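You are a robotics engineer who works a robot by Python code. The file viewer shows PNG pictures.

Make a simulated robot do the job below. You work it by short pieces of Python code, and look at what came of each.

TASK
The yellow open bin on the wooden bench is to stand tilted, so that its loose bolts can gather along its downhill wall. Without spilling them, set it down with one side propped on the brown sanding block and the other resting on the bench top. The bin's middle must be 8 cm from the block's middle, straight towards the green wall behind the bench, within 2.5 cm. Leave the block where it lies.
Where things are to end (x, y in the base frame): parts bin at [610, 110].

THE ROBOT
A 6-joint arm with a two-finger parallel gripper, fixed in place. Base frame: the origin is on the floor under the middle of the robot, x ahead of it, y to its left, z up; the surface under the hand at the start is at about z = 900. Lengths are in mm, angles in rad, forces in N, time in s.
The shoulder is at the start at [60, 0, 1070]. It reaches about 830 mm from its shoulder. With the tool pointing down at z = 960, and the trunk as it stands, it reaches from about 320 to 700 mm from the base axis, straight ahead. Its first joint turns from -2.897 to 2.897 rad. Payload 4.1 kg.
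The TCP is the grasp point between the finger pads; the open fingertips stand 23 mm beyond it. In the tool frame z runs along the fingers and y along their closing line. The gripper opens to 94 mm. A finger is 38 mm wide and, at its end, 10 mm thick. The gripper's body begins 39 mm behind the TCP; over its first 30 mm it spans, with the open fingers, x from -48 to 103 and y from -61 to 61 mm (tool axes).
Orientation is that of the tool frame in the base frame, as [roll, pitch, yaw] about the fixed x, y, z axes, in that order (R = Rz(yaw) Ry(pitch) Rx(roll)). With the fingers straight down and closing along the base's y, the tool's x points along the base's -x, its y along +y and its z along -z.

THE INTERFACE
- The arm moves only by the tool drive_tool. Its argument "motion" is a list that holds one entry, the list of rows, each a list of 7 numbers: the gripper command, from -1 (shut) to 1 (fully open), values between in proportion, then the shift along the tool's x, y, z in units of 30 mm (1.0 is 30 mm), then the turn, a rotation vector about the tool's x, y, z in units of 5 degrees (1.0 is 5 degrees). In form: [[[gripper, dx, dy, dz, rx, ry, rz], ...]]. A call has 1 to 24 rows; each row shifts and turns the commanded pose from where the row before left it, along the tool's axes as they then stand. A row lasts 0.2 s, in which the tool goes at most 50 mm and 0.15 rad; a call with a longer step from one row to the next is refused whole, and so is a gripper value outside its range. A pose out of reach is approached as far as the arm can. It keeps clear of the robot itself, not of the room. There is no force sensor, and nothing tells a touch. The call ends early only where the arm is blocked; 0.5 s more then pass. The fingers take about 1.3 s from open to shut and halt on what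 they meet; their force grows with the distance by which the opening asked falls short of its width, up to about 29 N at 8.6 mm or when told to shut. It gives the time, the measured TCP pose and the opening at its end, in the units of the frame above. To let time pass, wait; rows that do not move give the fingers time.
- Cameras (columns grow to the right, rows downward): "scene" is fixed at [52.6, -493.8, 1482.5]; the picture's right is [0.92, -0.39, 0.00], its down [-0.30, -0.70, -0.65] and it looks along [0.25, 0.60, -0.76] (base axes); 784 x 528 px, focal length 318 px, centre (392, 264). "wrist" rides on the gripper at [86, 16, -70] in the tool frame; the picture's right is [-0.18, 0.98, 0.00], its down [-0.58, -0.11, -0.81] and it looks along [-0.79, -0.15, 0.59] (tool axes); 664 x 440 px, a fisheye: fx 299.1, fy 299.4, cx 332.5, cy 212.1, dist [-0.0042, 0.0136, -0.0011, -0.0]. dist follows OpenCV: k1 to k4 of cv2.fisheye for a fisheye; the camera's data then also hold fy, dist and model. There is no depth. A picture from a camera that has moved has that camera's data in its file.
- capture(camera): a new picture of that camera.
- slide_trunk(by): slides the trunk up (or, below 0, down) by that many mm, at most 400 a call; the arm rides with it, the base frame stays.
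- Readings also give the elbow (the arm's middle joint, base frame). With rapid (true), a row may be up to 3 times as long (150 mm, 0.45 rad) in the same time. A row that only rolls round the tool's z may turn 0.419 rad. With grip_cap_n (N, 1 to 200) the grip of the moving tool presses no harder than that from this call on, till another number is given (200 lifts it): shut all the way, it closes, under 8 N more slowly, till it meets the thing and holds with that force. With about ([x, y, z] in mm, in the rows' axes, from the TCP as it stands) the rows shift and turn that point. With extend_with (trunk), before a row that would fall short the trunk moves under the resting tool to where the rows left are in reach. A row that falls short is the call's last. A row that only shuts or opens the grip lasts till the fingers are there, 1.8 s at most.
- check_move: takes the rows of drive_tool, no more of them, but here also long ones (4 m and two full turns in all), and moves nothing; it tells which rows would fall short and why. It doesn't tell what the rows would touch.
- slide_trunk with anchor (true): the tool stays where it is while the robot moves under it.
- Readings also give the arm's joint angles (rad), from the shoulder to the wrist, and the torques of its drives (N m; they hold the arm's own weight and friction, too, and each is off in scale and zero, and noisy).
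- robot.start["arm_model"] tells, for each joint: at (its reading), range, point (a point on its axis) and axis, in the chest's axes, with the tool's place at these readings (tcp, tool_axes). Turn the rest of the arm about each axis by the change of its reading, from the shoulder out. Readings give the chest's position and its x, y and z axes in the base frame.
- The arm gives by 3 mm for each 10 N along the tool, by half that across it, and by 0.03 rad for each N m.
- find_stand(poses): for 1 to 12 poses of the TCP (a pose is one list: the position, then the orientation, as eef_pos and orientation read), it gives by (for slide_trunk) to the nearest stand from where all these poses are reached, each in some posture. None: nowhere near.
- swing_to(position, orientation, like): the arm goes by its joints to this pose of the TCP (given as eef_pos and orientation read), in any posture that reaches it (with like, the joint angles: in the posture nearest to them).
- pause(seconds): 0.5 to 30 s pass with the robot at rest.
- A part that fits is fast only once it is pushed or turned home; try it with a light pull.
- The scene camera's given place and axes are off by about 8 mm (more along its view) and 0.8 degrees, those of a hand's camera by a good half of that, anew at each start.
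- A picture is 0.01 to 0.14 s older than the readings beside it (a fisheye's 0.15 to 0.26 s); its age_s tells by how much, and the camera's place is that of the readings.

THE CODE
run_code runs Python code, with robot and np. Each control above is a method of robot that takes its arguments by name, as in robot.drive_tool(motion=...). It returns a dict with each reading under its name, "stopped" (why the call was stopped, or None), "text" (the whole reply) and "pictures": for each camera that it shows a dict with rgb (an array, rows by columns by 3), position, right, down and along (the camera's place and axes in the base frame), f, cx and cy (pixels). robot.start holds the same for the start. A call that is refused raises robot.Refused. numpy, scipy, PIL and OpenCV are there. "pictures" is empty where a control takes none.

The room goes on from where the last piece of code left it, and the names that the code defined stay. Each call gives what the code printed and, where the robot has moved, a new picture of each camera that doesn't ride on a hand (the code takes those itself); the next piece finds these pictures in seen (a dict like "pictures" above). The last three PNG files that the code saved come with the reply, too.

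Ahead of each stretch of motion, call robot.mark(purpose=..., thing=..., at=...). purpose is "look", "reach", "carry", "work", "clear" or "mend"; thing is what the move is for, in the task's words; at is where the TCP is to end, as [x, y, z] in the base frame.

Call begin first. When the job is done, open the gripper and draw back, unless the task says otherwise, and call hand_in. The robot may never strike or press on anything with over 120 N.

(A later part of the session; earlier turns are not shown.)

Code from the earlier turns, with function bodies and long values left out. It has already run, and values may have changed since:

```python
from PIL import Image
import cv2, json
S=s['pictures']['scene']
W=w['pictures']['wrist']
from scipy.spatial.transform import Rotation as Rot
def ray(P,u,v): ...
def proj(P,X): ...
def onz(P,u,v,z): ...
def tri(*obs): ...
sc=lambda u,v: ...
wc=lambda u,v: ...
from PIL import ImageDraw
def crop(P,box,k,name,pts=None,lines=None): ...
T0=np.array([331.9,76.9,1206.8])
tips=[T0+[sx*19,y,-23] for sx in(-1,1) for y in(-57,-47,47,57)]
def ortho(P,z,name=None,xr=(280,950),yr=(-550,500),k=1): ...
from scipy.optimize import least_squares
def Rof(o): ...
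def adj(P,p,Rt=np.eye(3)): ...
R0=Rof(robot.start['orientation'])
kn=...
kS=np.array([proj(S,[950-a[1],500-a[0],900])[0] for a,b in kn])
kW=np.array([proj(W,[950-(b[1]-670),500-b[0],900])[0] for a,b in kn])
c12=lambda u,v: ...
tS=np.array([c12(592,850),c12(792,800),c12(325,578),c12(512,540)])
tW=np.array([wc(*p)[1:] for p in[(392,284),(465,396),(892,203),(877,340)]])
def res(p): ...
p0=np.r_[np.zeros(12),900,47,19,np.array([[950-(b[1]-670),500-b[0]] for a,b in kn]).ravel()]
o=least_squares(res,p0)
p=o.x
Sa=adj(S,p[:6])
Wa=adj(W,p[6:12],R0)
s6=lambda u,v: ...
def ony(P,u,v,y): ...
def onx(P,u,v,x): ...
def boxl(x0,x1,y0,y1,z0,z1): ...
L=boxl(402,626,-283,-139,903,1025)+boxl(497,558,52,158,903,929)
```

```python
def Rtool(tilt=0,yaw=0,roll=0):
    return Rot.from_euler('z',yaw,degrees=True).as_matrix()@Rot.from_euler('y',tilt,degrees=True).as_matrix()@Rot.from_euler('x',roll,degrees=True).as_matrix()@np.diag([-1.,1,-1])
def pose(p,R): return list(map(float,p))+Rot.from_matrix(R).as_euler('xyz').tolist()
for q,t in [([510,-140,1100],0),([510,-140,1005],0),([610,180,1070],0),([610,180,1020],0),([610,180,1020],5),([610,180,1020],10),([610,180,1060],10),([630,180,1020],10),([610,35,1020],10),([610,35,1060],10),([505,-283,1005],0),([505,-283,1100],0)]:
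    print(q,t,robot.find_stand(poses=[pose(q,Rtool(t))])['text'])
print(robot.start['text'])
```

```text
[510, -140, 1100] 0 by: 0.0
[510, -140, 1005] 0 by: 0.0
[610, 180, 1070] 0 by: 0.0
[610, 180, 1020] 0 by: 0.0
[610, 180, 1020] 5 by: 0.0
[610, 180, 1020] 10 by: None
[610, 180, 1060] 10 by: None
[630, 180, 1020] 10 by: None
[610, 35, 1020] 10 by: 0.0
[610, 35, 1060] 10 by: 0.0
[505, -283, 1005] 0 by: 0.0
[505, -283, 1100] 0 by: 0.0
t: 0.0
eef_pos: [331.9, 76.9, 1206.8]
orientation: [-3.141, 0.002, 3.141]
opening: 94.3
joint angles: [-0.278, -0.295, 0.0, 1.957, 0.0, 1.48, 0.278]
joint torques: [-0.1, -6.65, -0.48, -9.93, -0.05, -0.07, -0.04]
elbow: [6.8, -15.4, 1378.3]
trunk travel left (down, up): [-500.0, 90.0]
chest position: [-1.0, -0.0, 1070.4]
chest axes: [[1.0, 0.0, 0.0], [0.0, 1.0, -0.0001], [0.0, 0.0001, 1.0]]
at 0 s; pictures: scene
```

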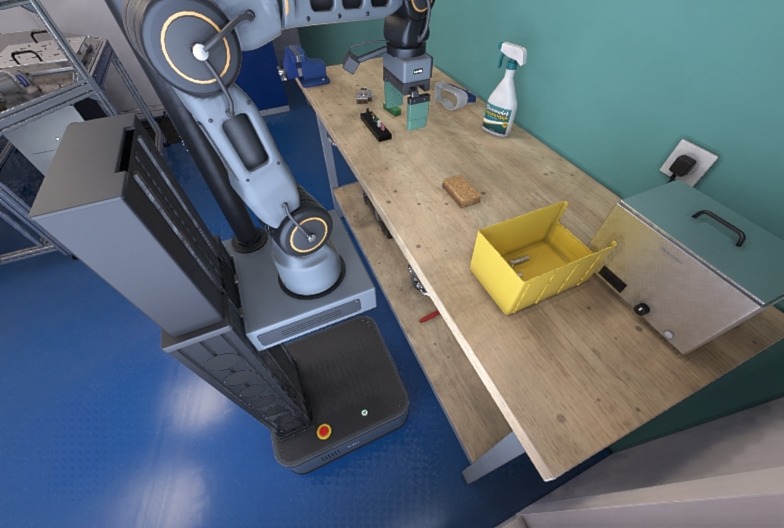

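```python
from scipy.spatial.transform import Slerp
from scipy.interpolate import CubicSpline
print('cam low corner',ony(Sa,704/2,148/2,78),ony(Sa,704/2,148/2,70))
cmd=[T0.copy(),R0.copy()]
def gval(mm): return mm/94*2-1
def rows_for(poses,grips,start=None):
    p,R=start or cmd; rows=[]
    for (q,Q),g in zip(poses,grips):
        d=R.T@(q-p)/30; r=Rot.from_matrix(R.T@Q).as_rotvec(degrees=True)/5
        rows.append([float(g),*map(float,d),*map(float,r)]); p,R=q,Q
    return rows
def ease(n): 
    s=np.arange(1,n+1)/n; return .5-.5*np.cos(np.pi*s)
def bez(ctrl,s):
    c=np.array(ctrl,float)
    while len(c)>1: c=c[:-1]*(1-s)+c[1:]*s
    return c[0]
def path(ctrl,R1,n):
    sl=Slerp([0,1],Rot.from_matrix([cmd[1],R1]))
    return [(bez([cmd[0],*ctrl],s),sl(min(s,1)).as_matrix()) for s in ease(n)]
def show(r): print({k:r[k] for k in('stopped','t','eef_pos','orientation','opening','joint angles','joint torques','chest position')})
def go(poses,grips,**kw):
    if np.isscalar(grips): grips=[grips]*len(poses)
    r=robot.drive_tool(motion=[rows_for(poses,grips)],**kw)
    cmd[0],cmd[1]=np.array(poses[-1][0]),poses[-1][1]; show(r); return r
Rg=Rtool(-9)
G=np.array([504,-140.5,1008.])
H=G-Rg[:,2]*72
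ps=path([[420,-90,1170],H],Rg,11)
gs=np.linspace(1,gval(56),12)[1:]
c=robot.check_move(motion=[rows_for(ps,gs)]); print(c['text'])
robot.mark(purpose='reach',thing='yellow bin',at=H.tolist())
r=go(ps,gs)
w=robot.capture(camera='wrist'); W1=w['pictures']['wrist']; R1=Rof(r['orientation']); T1=np.array(r['eef_pos'])
W1a=adj(W1,p[6:12],R1)
crop(W1a,(0,0,664,440),2,'w0.png',lines=L)
crop(W1a,(0,0,664,440),2,'w1.png')
```

```text
cam low corner [ 231.    78.  1275.7] [ 228.5   70.  1278.6]
every row is in reach
{'stopped': None, 't': 2.6, 'eef_pos': [491.9, -140.5, 1079.1], 'orientation': [3.14, 0.155, -3.14], 'opening': 56.0, 'joint angles': [0.333, 0.236, 0.0, 1.777, 0.063, 0.986, -0.367], 'joint torques': [-0.22, -17.62, -0.53, -9.55, 0.01, -0.35, -0.03], 'chest position': [-1.0, -0.2, 1070.4]}
at 3 s; pictures: scene, w0.png, w1.png
```

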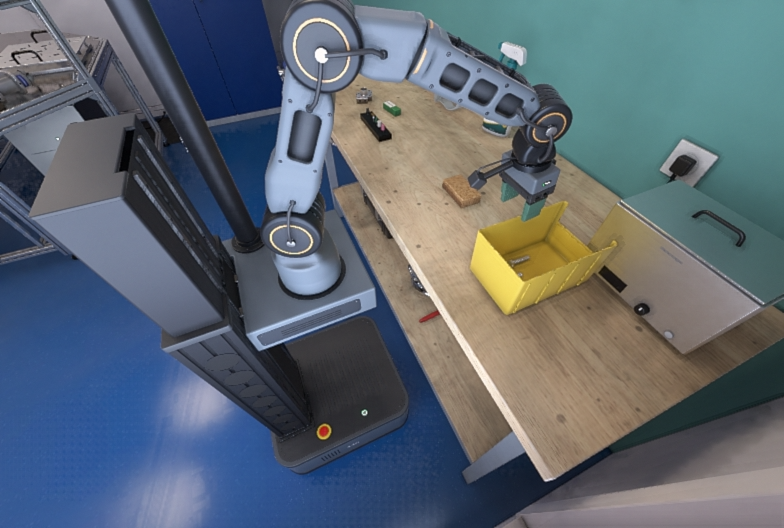

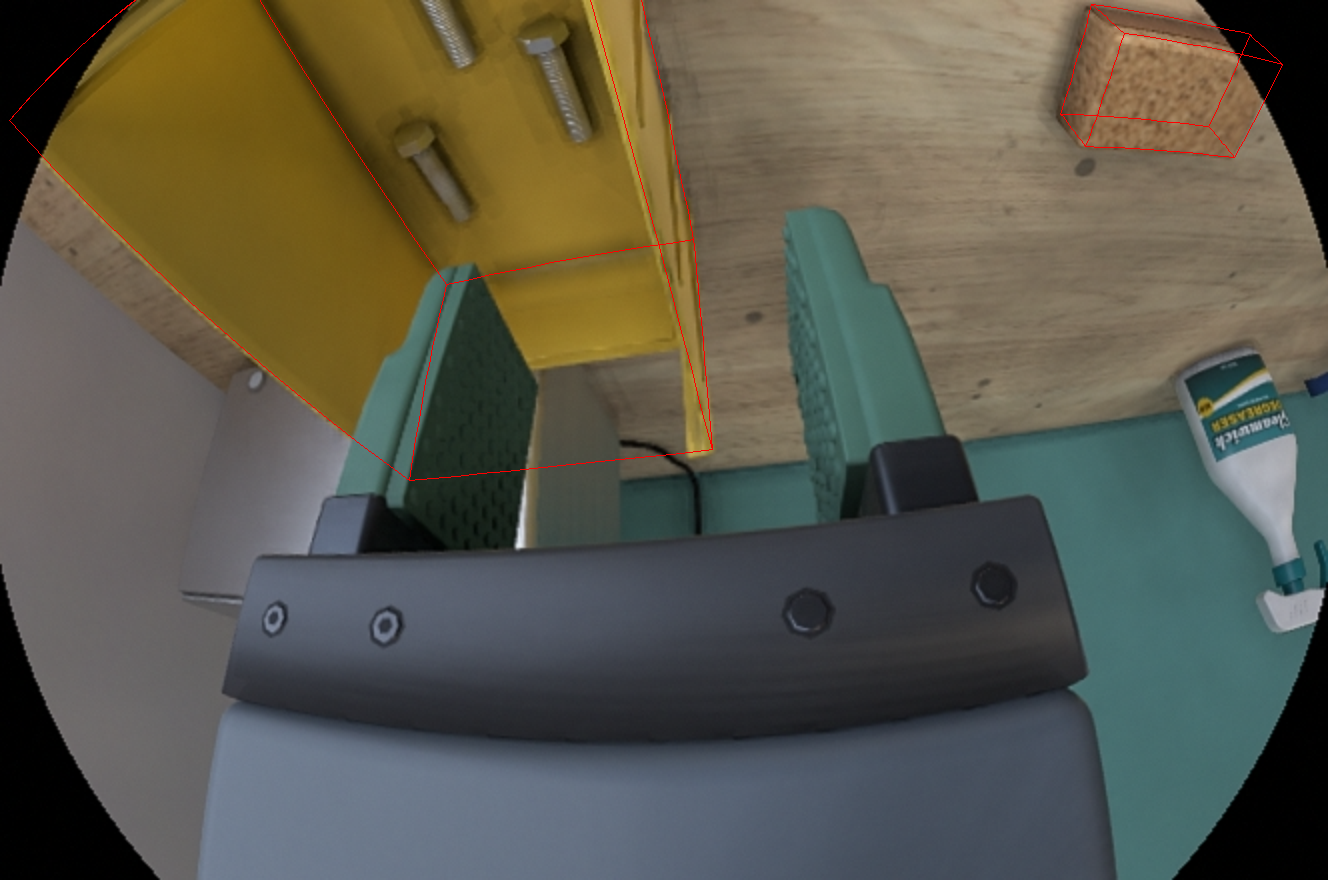

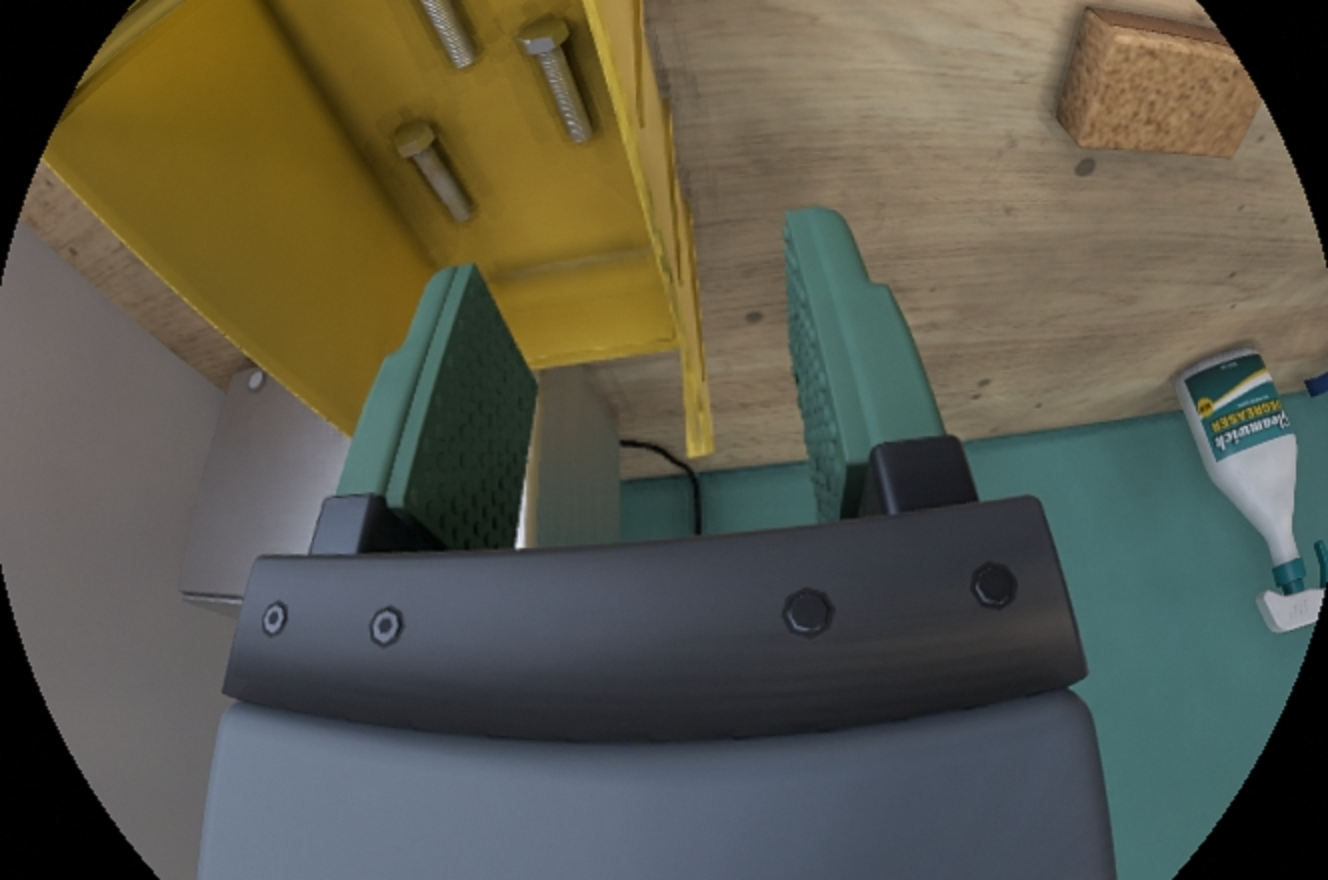

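```python
S1=robot.capture(camera='scene')['pictures']['scene']
h2=lambda u,v:[(u+.5)/2-.5,(v+.5)/2-.5]
k1={0:h2(1085,167),8:h2(975,396),9:h2(983,383)}
ex0=np.array(h2(547,412)); ex1=np.array(h2(754,317))
tW1=np.array([h2(*q) for q in[(474,264),(538,380),(785,214)]])
def res2(q):
    pp=q[:-2]; r=[res(pp)]; Wb=adj(W1,pp[6:12],R1); Wa=adj(W,pp[6:12],R0); z=pp[12]
    K=np.c_[pp[15:].reshape(-1,2),np.full(len(kn),z)]
    for i,uv in k1.items(): r.append((proj(Wb,K[i])[0]-uv)/.6)
    E=np.r_[q[-2:],z]; r+=[(proj(Wa,E)[0]-ex0)/.5,(proj(Wb,E)[0]-ex1)/.6]
    return np.concatenate(r)
o=least_squares(res2,np.r_[p,708,-115]); p2=o.x[:-2]
print(np.round(p2[:15],2).tolist(),o.cost,o.fun[-10:]); print(np.sqrt(np.diag(np.linalg.inv(o.jac.T@o.jac)))[:15])
Sa=adj(S,p2[:6]); Wa=adj(W,p2[6:12],R0); W1a=adj(W1,p2[6:12],R1)
for n,a,b in [('rim near left',(355,483),(315,277)),('rim near right',(625,793),(175,324)),('bot near left',(302,712),(378,173)),('far left top',(872,312),(467,482)),
  ('blk near right top',(255,305),(666,238)),('blk far right top',(364,272),(680,303)),('blk far left top',(243,148),(817,287)),('blk near left top',(140,187),(815,220))]:
    print(n,*tri((Sa,*sc(*a)[1:]),(Wa,*wc(*b)[1:])))
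print('blk far right top',tri((Wa,*h2(680,303)),(W1a,*h2(1082,148))),'far left',tri((Wa,*h2(817,287)),(W1a,*h2(1232,157))))
print('rim',[onz(W1a,*h2(*q),1025) for q in[(588,0),(620,110),(657,250),(690,370)]])
print('bolts',[onz(W1a,*h2(*q),912) for q in[(415,138),(463,215),(543,38),(582,138),(463,65)]])
crop(W1a,(260,0,400,240),5,'w0.png')
crop(adj(S1,p2[:6]),(440,130,640,330),6,'s0.png',pts=[T1+R1@[sx*19,y,23] for sx in(-1,1) for y in(-38,-28,28,38)])
```

```text
[-1.9, -11.16, 7.16, -0.54, 1.07, -1.0, -4.42, 1.36, 4.41, -0.36, 0.12, -0.03, 900.34, 49.37, 18.49] 127.1022168860598 [ 0.4  0.3  3.8 -8.3 -3.9  7.9 -0.1 -0.   0.1  0.1]
[2.1 3.3 2.3 0.2 0.1 0.2 0.9 0.6 1.2 0.1 0.1 0.2 1.3 0.7 0.4]
rim near left [ 402.9 -140.2 1023.4] [0.0, 0.0]
rim near right [ 401.8 -285.9 1022.6] [0.3, 0.3]
bot near left [ 403.8 -144.3  901. ] [0.0, 0.0]
far left top [ 630.6 -143.6 1024. ] [1.0, 1.0]
blk near right top [498.9  52.2 926.1] [1.1, 1.1]
blk far right top [559.3  51.8 926.8] [0.8, 0.8]
blk far left top [559.6 158.6 927.4] [0.8, 0.8]
blk near left top [501.7 159.2 921. ] [0.3, 0.3]
blk far right top (array([559.7,  51.9, 927.8]), [0.2, 0.2]) far left (array([559.3, 158.5, 928.3]), [0.5, 0.5])
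rim [array([ 439.9, -139.2, 1025. ]), array([ 465.1, -139.1, 1025. ]), array([ 507.3, -139.6, 1025. ]), array([ 564. , -139.5, 1025. ])]
bolts [array([ 521.4, -246.7,  912. ]), array([ 571.6, -245.1,  912. ]), array([ 492.8, -177.6,  912. ]), array([ 543.9, -176.1,  912. ]), array([ 494.7, -211.7,  912. ])]
at 3 s; pictures: w0.png, s0.png
```

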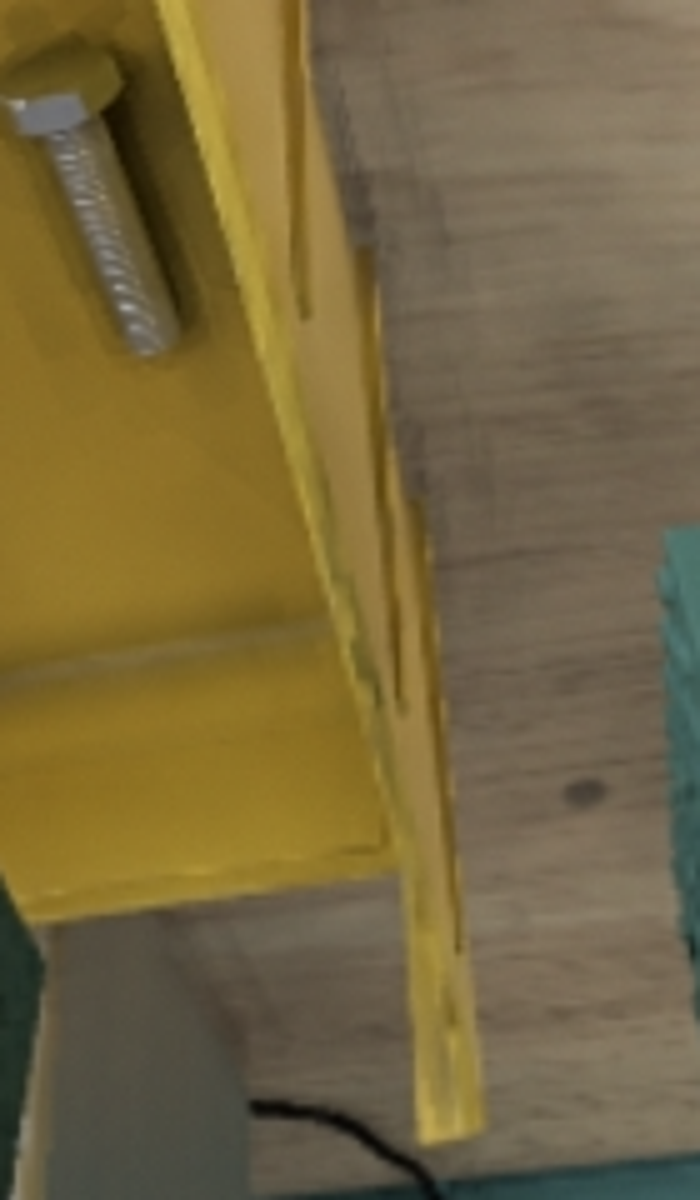

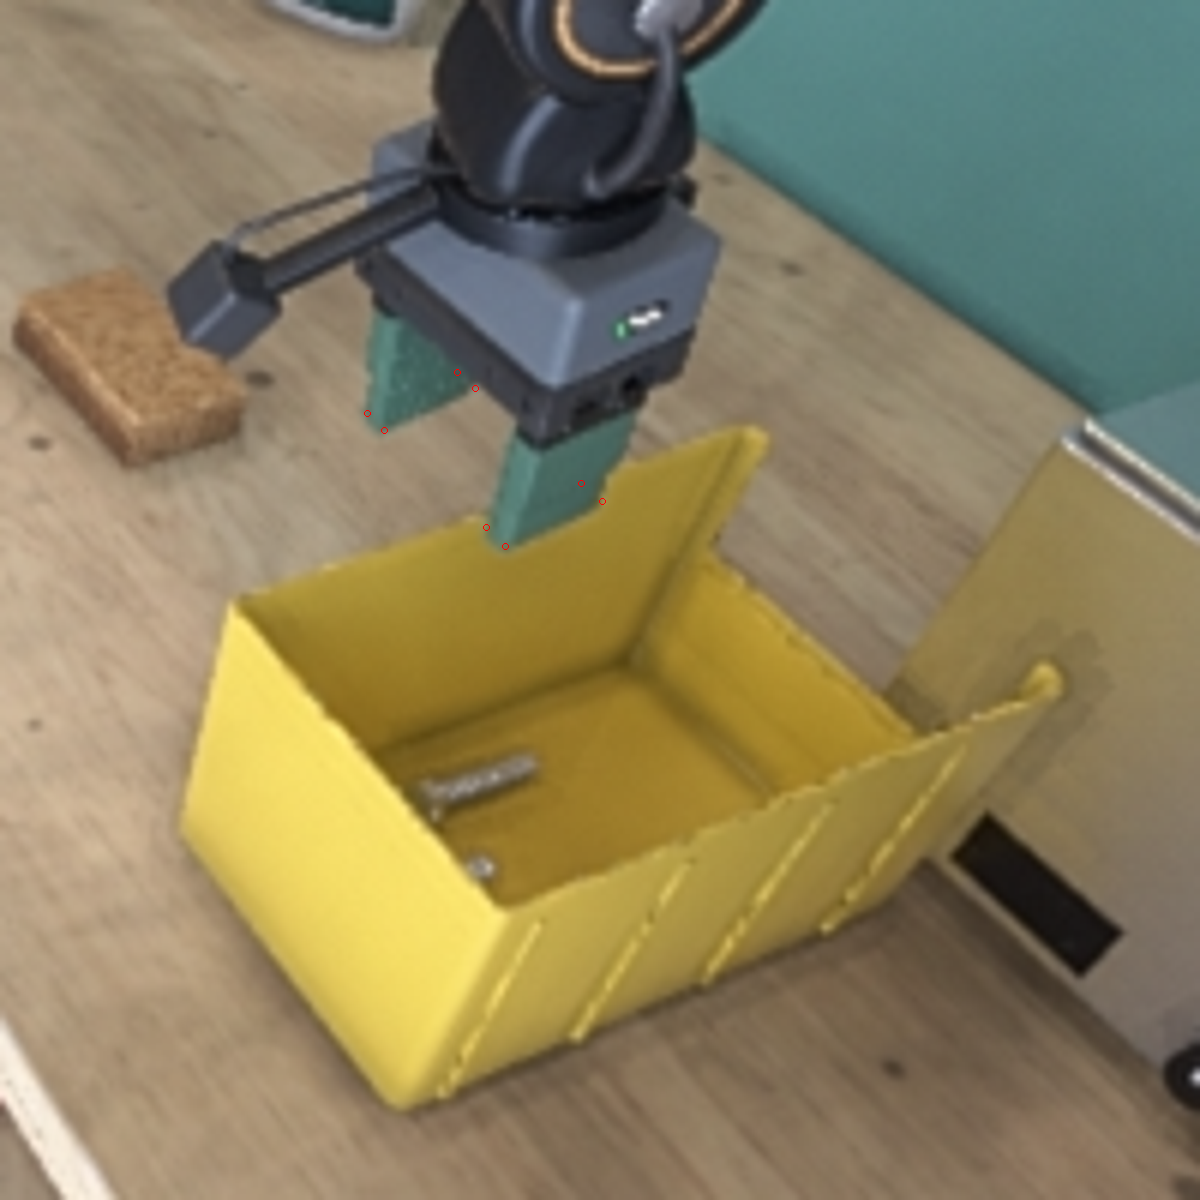

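```python
k1={0:h2(1085,167),9:h2(975,396),8:h2(983,383)}
o=least_squares(res2,np.r_[p,708,-115]); p2=o.x[:-2]
print(np.round(p2[:15],2).tolist(),o.cost,o.fun[-10:])
Sa=adj(S,p2[:6]); Wa=adj(W,p2[6:12],R0); W1a=adj(W1,p2[6:12],R1)
for n,a,b in [('rim near left',(355,483),(315,277)),('rim near right',(625,793),(175,324)),('bot near left',(302,712),(378,173)),('far left top',(872,312),(467,482)),
  ('blk near right top',(255,305),(666,238)),('blk far right top',(364,272),(680,303)),('blk far left top',(243,148),(817,287)),('blk near left top',(140,187),(815,220))]:
    print(n,*tri((Sa,*sc(*a)[1:]),(Wa,*wc(*b)[1:])))
print('blk far right top',tri((Wa,*h2(680,303)),(W1a,*h2(1082,148))),'far left',tri((Wa,*h2(817,287)),(W1a,*h2(1232,157))))
print('rim',[onz(W1a,*h2(*q),1024) for q in[(588,0),(620,110),(657,250),(690,370)]])
c5=lambda u,v:(260+(u+.5)/5-.5,(v+.5)/5-.5)
print('rib tops',[onz(W1a,*c5(*q),1011) for q in[(305,320),(402,712),(460,950)]])
print('rib bottoms',[onz(W1a,*c5(*q),909) for q in[(368,248),(418,498)]])
```

```text
[-2.02, -11.06, 7.19, -0.54, 1.07, -1.01, -4.46, 1.37, 4.44, -0.35, 0.12, -0.02, 900.35, 49.35, 18.49] 11.640926984964471 [ 0.4  0.3 -0.  -0.   0.  -0.5 -0.1 -0.   0.1  0. ]
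rim near left [ 402.8 -140.2 1023.4] [0.0, 0.0]
rim near right [ 401.7 -285.9 1022.6] [0.3, 0.3]
bot near left [ 403.8 -144.4  901. ] [0.0, 0.0]
far left top [ 630.6 -143.6 1024. ] [1.0, 1.0]
blk near right top [498.9  52.2 926.1] [1.1, 1.1]
blk far right top [559.3  51.8 926.8] [0.8, 0.8]
blk far left top [559.6 158.6 927.4] [0.8, 0.8]
blk near left top [501.7 159.2 921. ] [0.3, 0.3]
blk far right top (array([559.8,  51.8, 927.8]), [0.2, 0.2]) far left (array([559.3, 158.4, 928.2]), [0.5, 0.5])
rim [array([ 440.3, -139.3, 1024. ]), array([ 465.7, -139.3, 1024. ]), array([ 508.3, -139.8, 1024. ]), array([ 565.6, -139.7, 1024. ])]
rib tops [array([ 479.6, -137.6, 1011. ]), array([ 537.6, -137.8, 1011. ]), array([ 593.4, -137.6, 1011. ])]
rib bottoms [array([ 534. , -137.3,  909. ]), array([ 591.8, -137.8,  909. ])]
at 3 s; pictures: none, as the robot has not moved
```

```python
G=np.array([506.5,-140,1004.])
robot.mark(purpose='reach',thing='yellow bin',at=G.tolist())
ps=path([G],Rg,6); gs=list(np.linspace(gval(56),gval(24),7)[1:])
ps+=[ps[-1]]; gs+=[-1]
r=go(ps,gs)
w=robot.capture(camera='wrist'); W2=w['pictures']['wrist']; R2=Rof(w['orientation']) if 'orientation' in w else Rof(r['orientation']); T2=np.array(r['eef_pos'])
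print(w['text'])
W2a=adj(W2,p2[6:12],R2)
L=boxl(402,630,-286,-139,900,1023.5)+boxl(499,560,52,159,900,927)
crop(W2a,(0,0,664,440),2,'w0.png',lines=L)
S2=robot.capture(camera='scene')['pictures']['scene']
crop(adj(S2,p2[:6]),(440,130,640,330),6,'s0.png',lines=L)
```

```text
{'stopped': None, 't': 4.6, 'eef_pos': [505.7, -141.2, 1003.6], 'orientation': [-3.128, 0.159, -3.138], 'opening': 2.7, 'joint angles': [0.318, 0.368, 0.0, 1.829, 0.052, 0.791, -0.354], 'joint torques': [-0.8, -17.2, -0.41, -7.65, 0.51, -0.04, 0.12], 'chest position': [-1.3, -0.0, 1070.5]}
taken
at 5 s; pictures: scene, w0.png, s0.png
```

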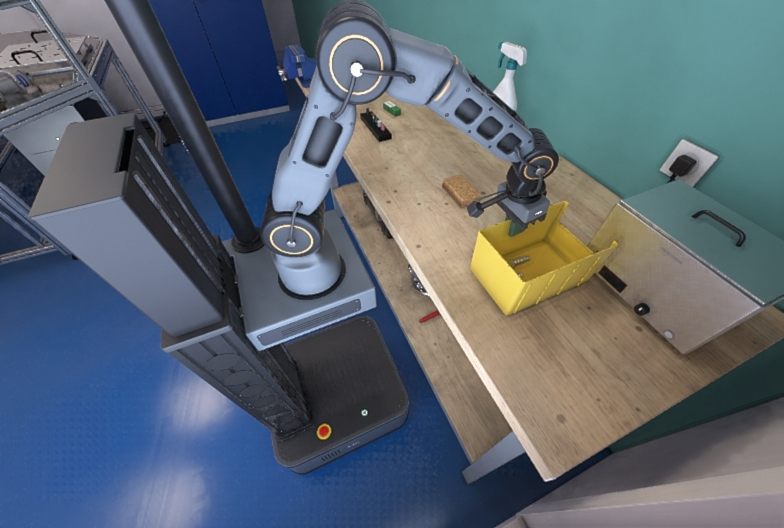

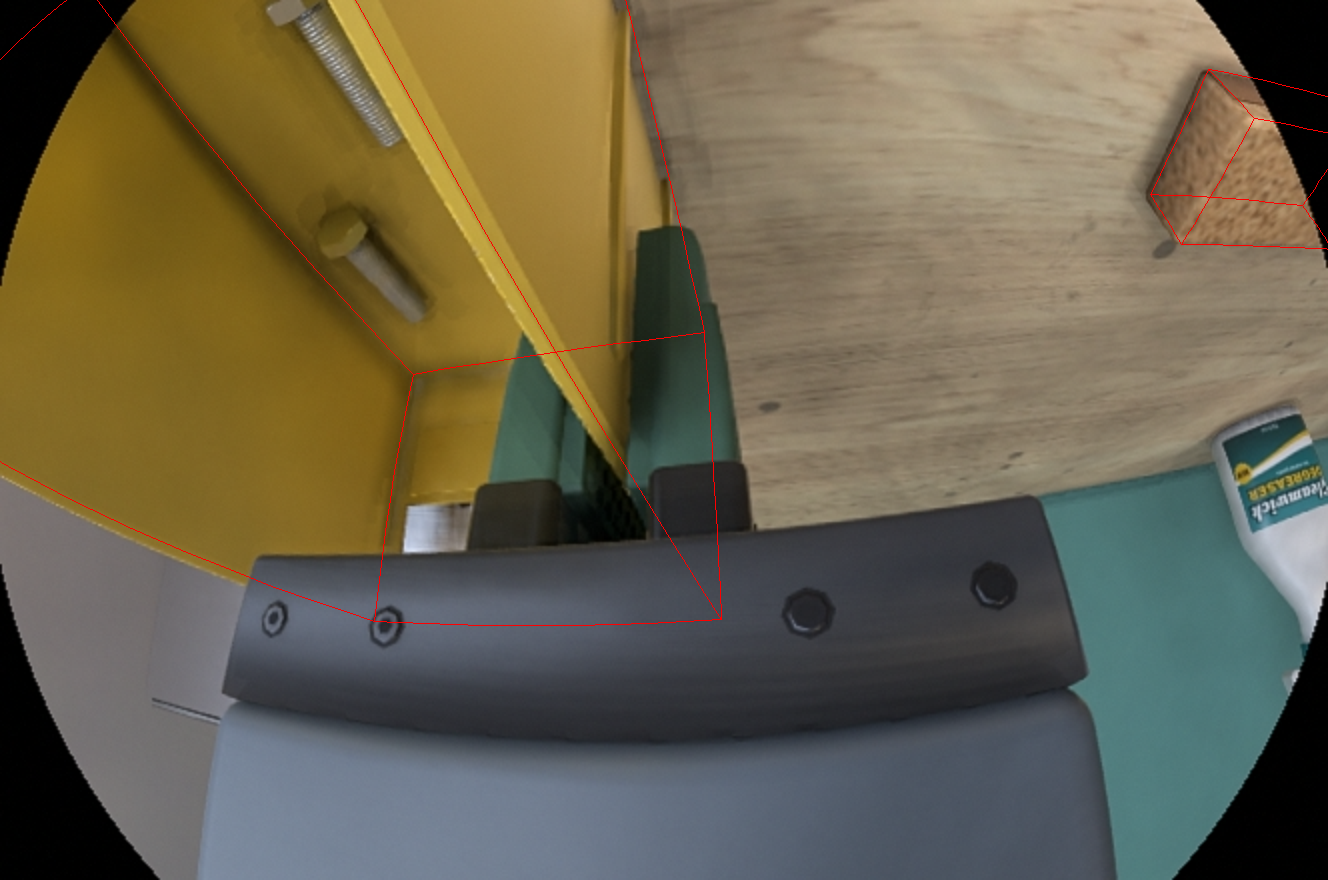

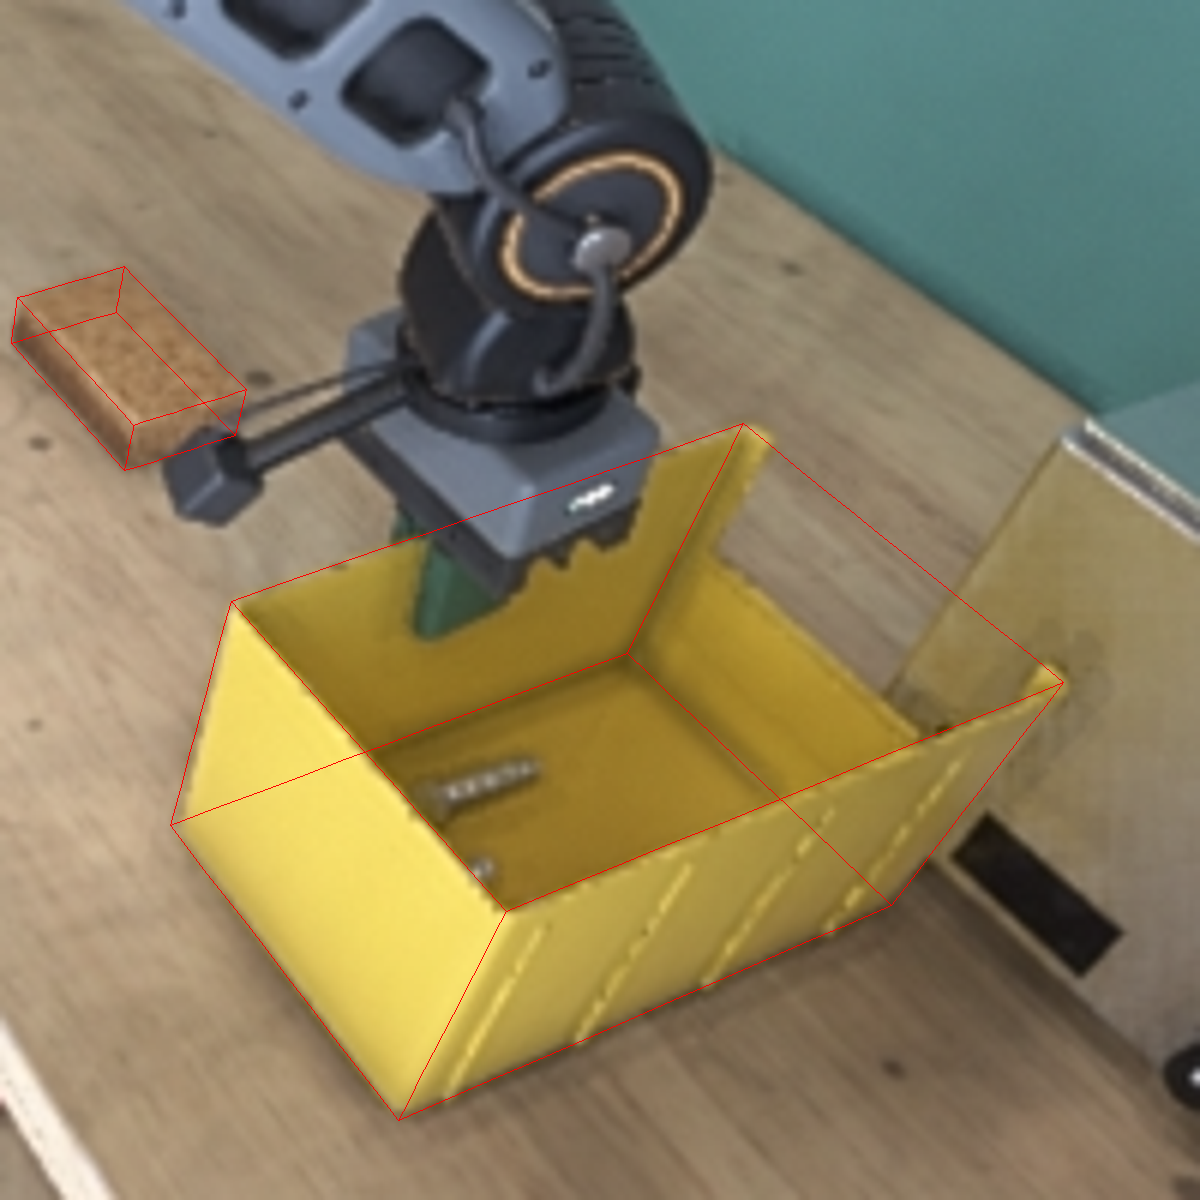

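```python
C1=np.array([506,-75,1072.])
robot.mark(purpose='carry',thing='yellow bin',at=C1.tolist())
ps=path([[504,-140,1065],C1],Rtool(-9,roll=-1.5),8)
r=go(ps,-1)
def look(r):
    Wn=robot.capture(camera='wrist')['pictures']['wrist']; Sn=robot.capture(camera='scene')['pictures']['scene']
    Rn=Rof(r['orientation']); return adj(Wn,p2[6:12],Rn),adj(Sn,p2[:6]),np.array(r['eef_pos']),Rn
W3,S3,T3,R3=look(r)
# bin model in the tool frame
binL=[(R2.T@(a-T2),R2.T@(b-T2)) for a,b in boxl(402,630,-286,-139,900,1023.5)]
blkL=boxl(499,560,52,159,900,927)
L3=[(T3+R3@a,T3+R3@b) for a,b in binL]+blkL
crop(W3,(0,0,664,440),2,'w0.png',lines=L3)
crop(S3,(430,110,630,310),6,'s0.png',lines=L3)
```

```text
{'stopped': None, 't': 6.7, 'eef_pos': [505.5, -75.3, 1073.5], 'orientation': [-3.123, 0.154, -3.137], 'opening': 0.0, 'joint angles': [0.169, 0.232, 0.0, 1.803, 0.009, 0.953, -0.176], 'joint torques': [0.51, -17.43, -0.38, -9.24, 0.07, -0.39, -0.07], 'chest position': [-0.9, -0.0, 1070.4]}
at 7 s; pictures: scene, w0.png, s0.png
```

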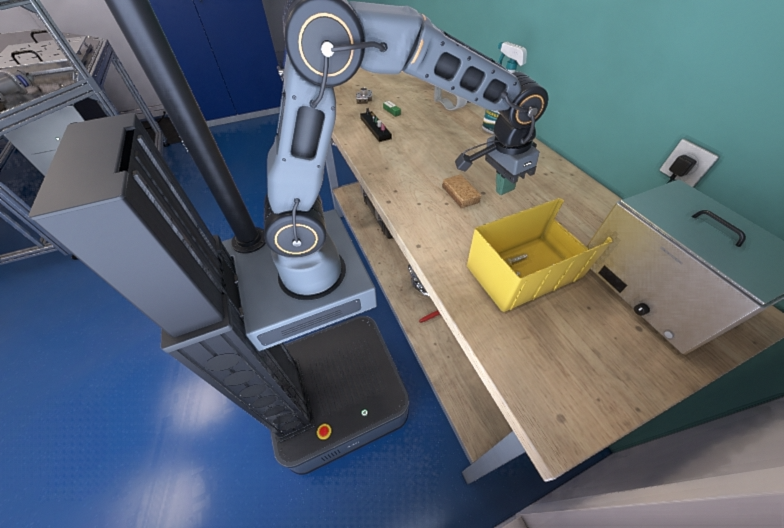

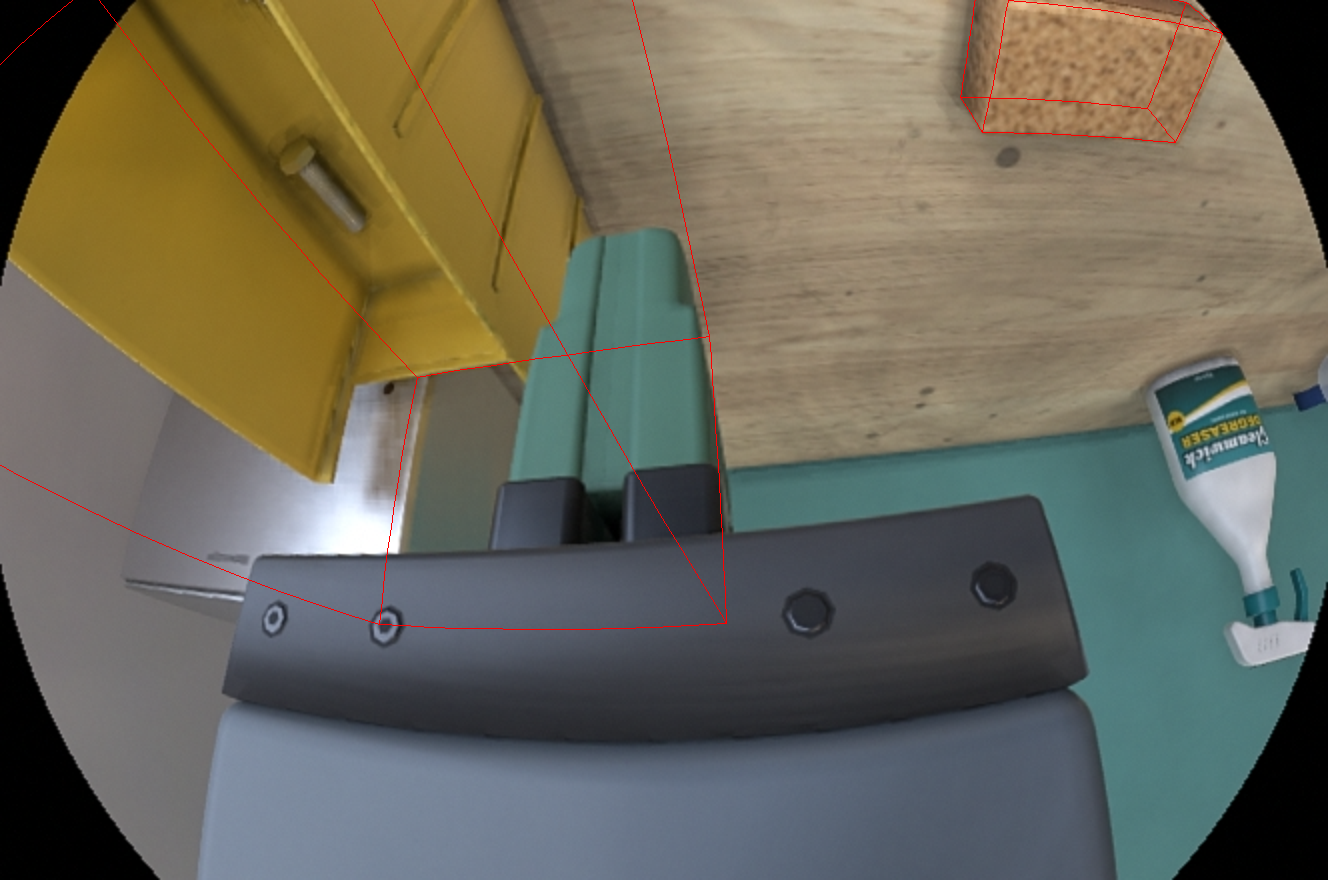

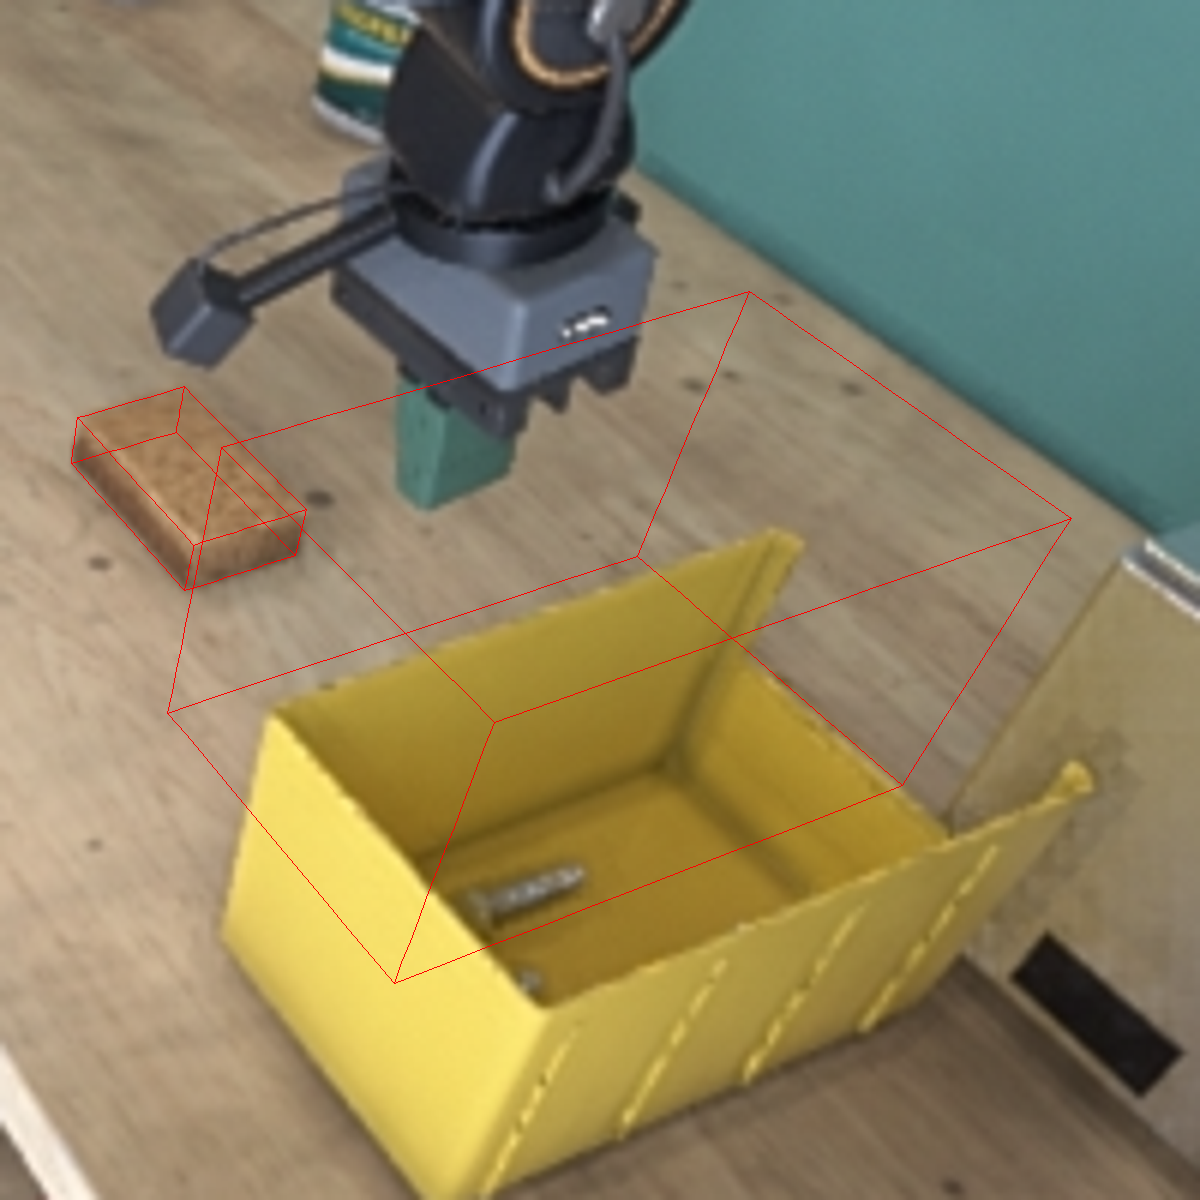

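```python
print('rim L',[onz(W3,*h2(*q),1023.5) for q in[(270,3),(352,126),(430,243),(505,352)]])
print('rim R',[onz(W3,*h2(*q),1023.5) for q in[(12,262),(150,365),(312,480)]])
print('rib tops',[onz(W3,*h2(*q),1011) for q in[(399,135),(496,290)]])
print('bolt',[onz(W3,*h2(*q),912) for q in[(297,158),(356,225)]])
c6=lambda u,v:(430+(u+.5)/6-.5,110+(v+.5)/6-.5)
print('scene rim',[onz(S3,*c6(*q),1023.5) for q in[(273,712),(545,1012),(785,532),(1078,768)]])
print('scene rim before',[onz(Sa,*sc(*q)[1:],1023.5) for q in[(355,483),(625,793),(872,312),(1166,551)]])
print('bolt1',[onz(S3,*c6(*q),912) for q in[(480,905),(580,875)]],'before',[onz(Sa,*sc(*q)[1:],912) for q in[(548,675),(655,645)]])
print(W2['age_s'],r['text'])
crop(W2a,(200,90,420,290),6,'w0.png')
crop(W3,(200,90,420,290),6,'w1.png')
```

```text
rim L [array([ 431.3, -129.7, 1023.5]), array([ 463.2, -128.7, 1023.5]), array([ 500.5, -128.5, 1023.5]), array([ 548.9, -128.6, 1023.5])]
rim R [array([ 447.9, -279. , 1023.5]), array([ 516.7, -273. , 1023.5]), array([ 627.8, -275.9, 1023.5])]
rib tops [array([ 475.8, -127.9, 1011. ]), array([ 534.7, -127.3, 1011. ])]
bolt [array([ 521.3, -244.5,  912. ]), array([ 570.3, -240. ,  912. ])]
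scene rim [array([ 398.9, -132.5, 1023.5]), array([ 401. , -277.4, 1023.5]), array([ 628.8, -130.7, 1023.5]), array([ 629. , -268.1, 1023.5])]
scene rim before [array([ 402.7, -140.3, 1023.5]), array([ 401.4, -286.3, 1023.5]), array([ 629.5, -144. , 1023.5]), array([ 628.9, -279.8, 1023.5])]
bolt1 [array([ 495.4, -169.7,  912. ]), array([ 541.2, -173.3,  912. ])] before [array([ 495. , -175.2,  912. ]), array([ 543.2, -180. ,  912. ])]
0.175 t: 6.7
eef_pos: [505.5, -75.3, 1073.5]
orientation: [-3.123, 0.154, -3.137]
opening: 0.0
joint angles: [0.169, 0.232, 0.0, 1.803, 0.009, 0.953, -0.176]
joint torques: [0.51, -17.43, -0.38, -9.24, 0.07, -0.39, -0.07]
elbow: [165.8, -19.5, 1366.1]
joints allow a turn about the tool's z of: [3.142, -2.793]
trunk travel left (down, up): [-500.0, 90.0]
chest position: [-0.9, -0.0, 1070.4]
chest axes: [[1.0, 0.0, -0.0001], [0.0, 1.0, -0.0001], [0.0001, 0.0001, 1.0]]
at 7 s; pictures: w0.png, w1.png
```

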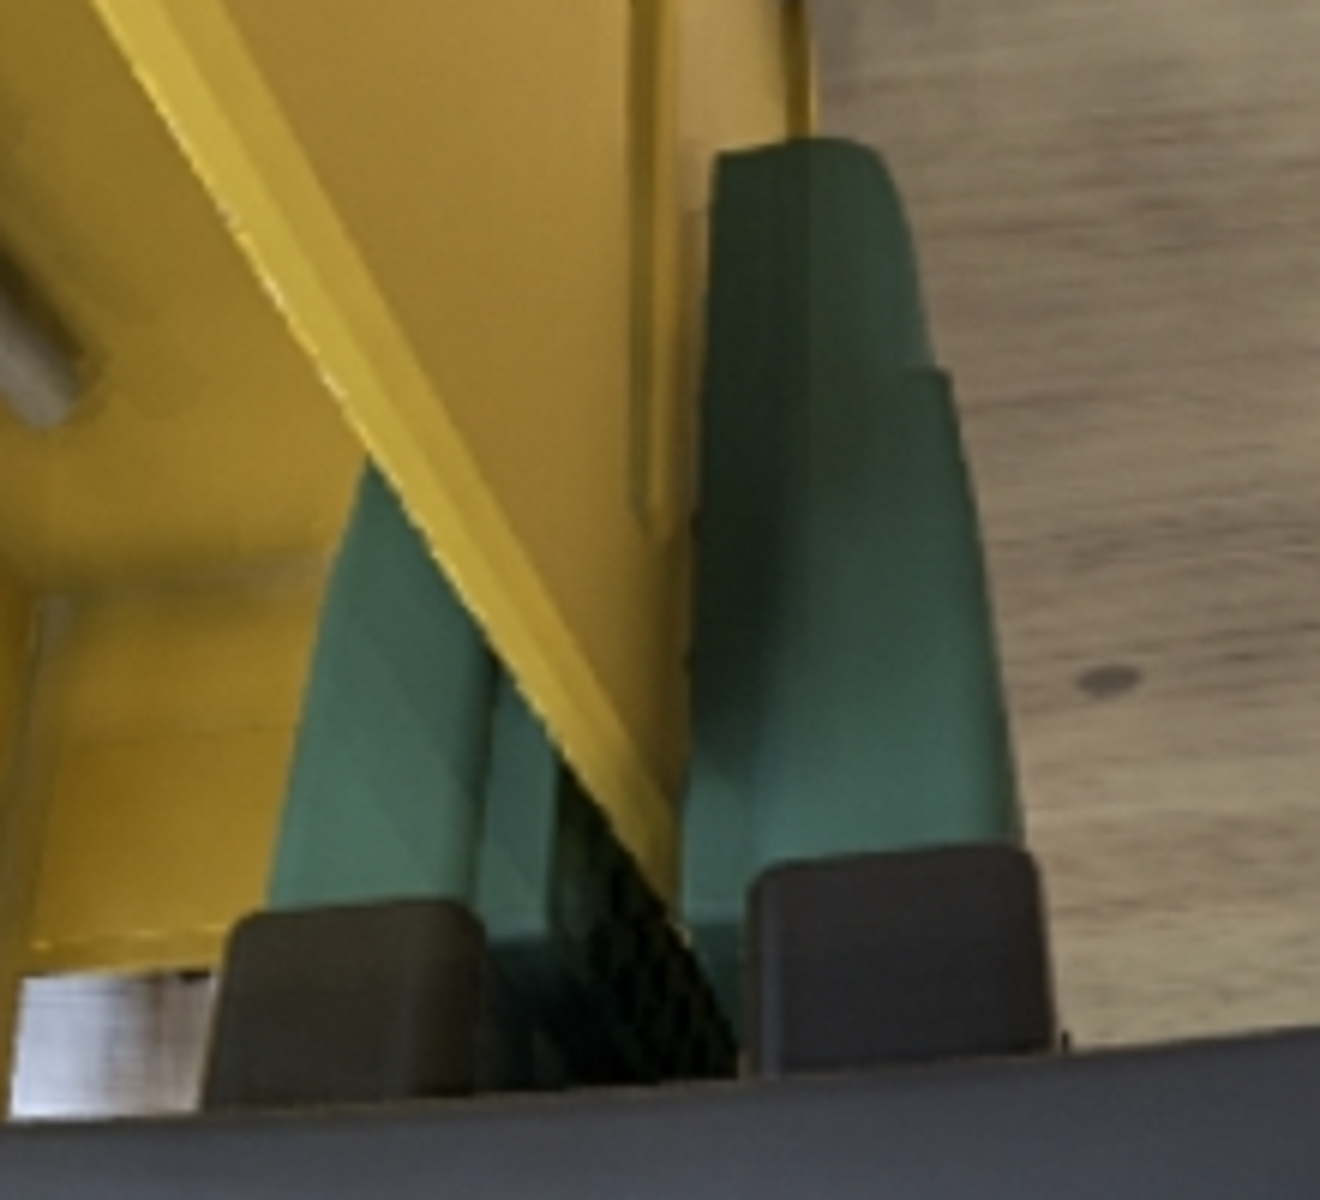

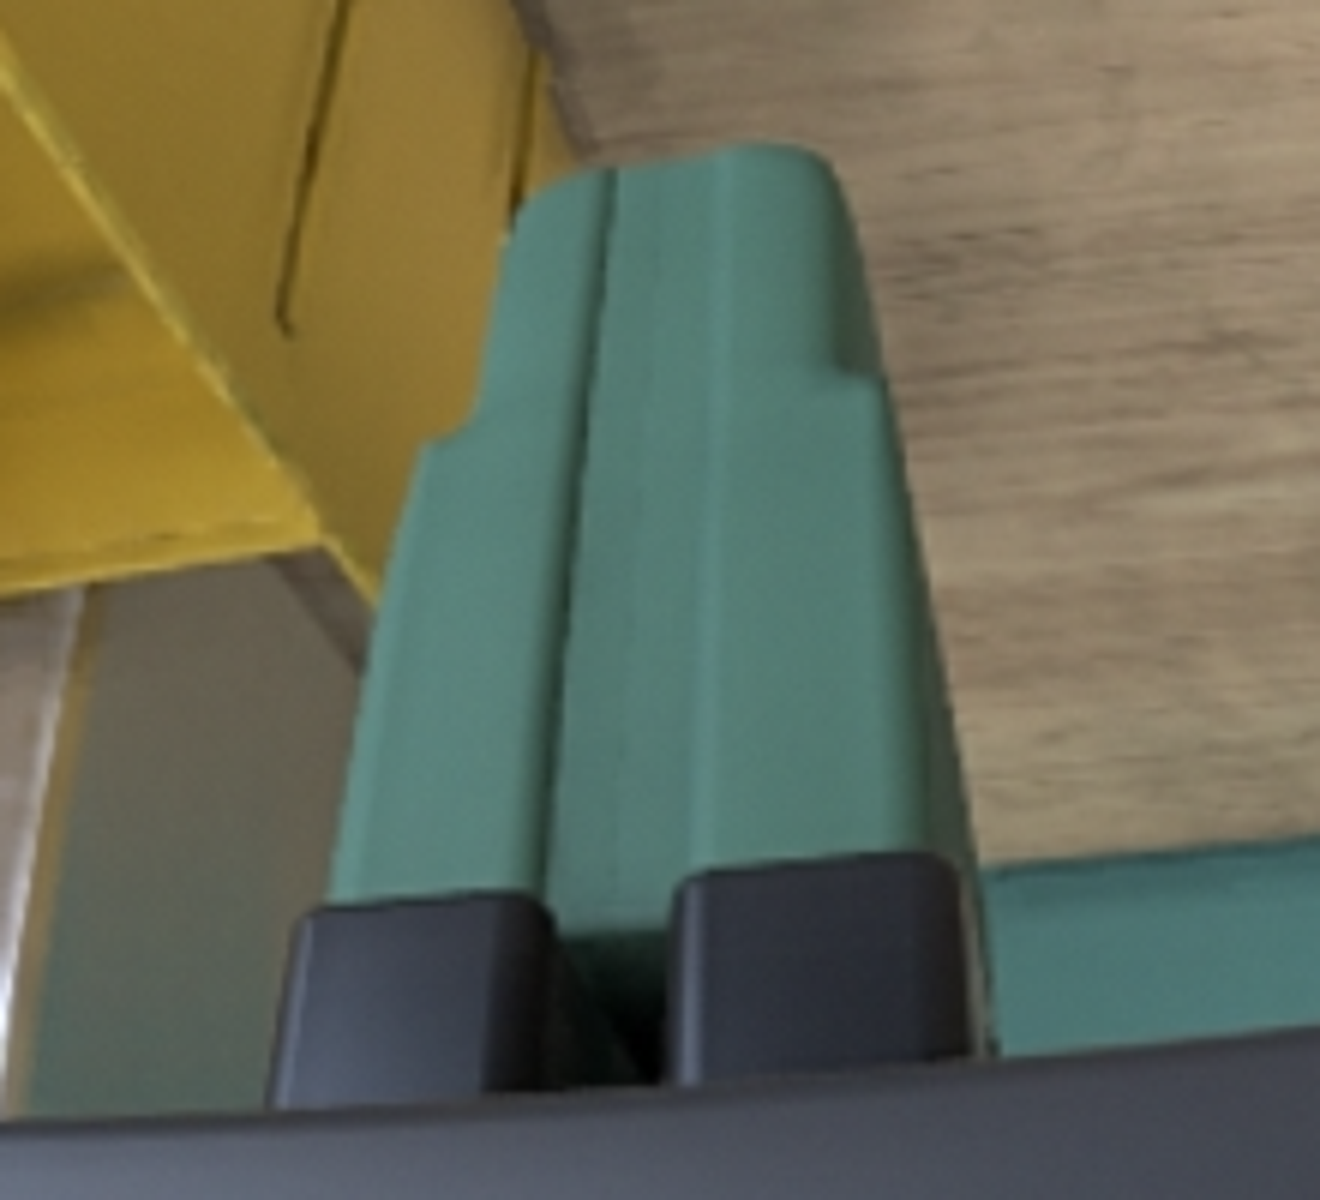

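```python
G=np.array([505.5,-129.8,996.5]); Rg=Rtool(-9,yaw=0.5,roll=-0.8)
robot.mark(purpose='mend',thing='yellow bin',at=G.tolist())
H=G-Rg[:,2]*62
ps=path([H+[0,8,22],H+[0,0,14],H,G],Rg,11)
for q,_ in ps: print(q,end=' ')
gs=[gval(40)]*11
ps+=[ps[-1]]*4; gs+=[-1]*4
r=go(ps,gs)
W4,S4,T4,R4=look(r)
crop(W4,(0,0,664,440),2,'w0.png')
crop(W4,(200,90,420,290),6,'w1.png')
crop(S4,(440,130,640,330),6,'s0.png')
```

```text
[ 505.2  -78.6 1072.6] [ 503.1  -88.2 1073.9] [ 500.6 -100.6 1074.7] [ 498.4 -112.2 1073.6] [ 497.2 -120.7 1069.2] [ 497.2 -125.8 1060.7] [ 498.3 -128.3 1047.6] [ 500.4 -129.2 1031.1] [ 502.8 -129.6 1014.2] [ 504.7 -129.7 1001.3] [ 505.5 -129.8  996.5] {'stopped': None, 't': 10.8, 'eef_pos': [504.8, -129.1, 997.8], 'orientation': [-3.119, 0.155, -3.127], 'opening': 3.0, 'joint angles': [0.291, 0.368, 0.0, 1.854, 0.037, 0.766, -0.328], 'joint torques': [0.03, -18.13, -0.59, -8.94, 0.23, -0.13, 0.09], 'chest position': [-1.0, -0.0, 1070.4]}
at 11 s; pictures: scene, w0.png, w1.png, s0.png
```

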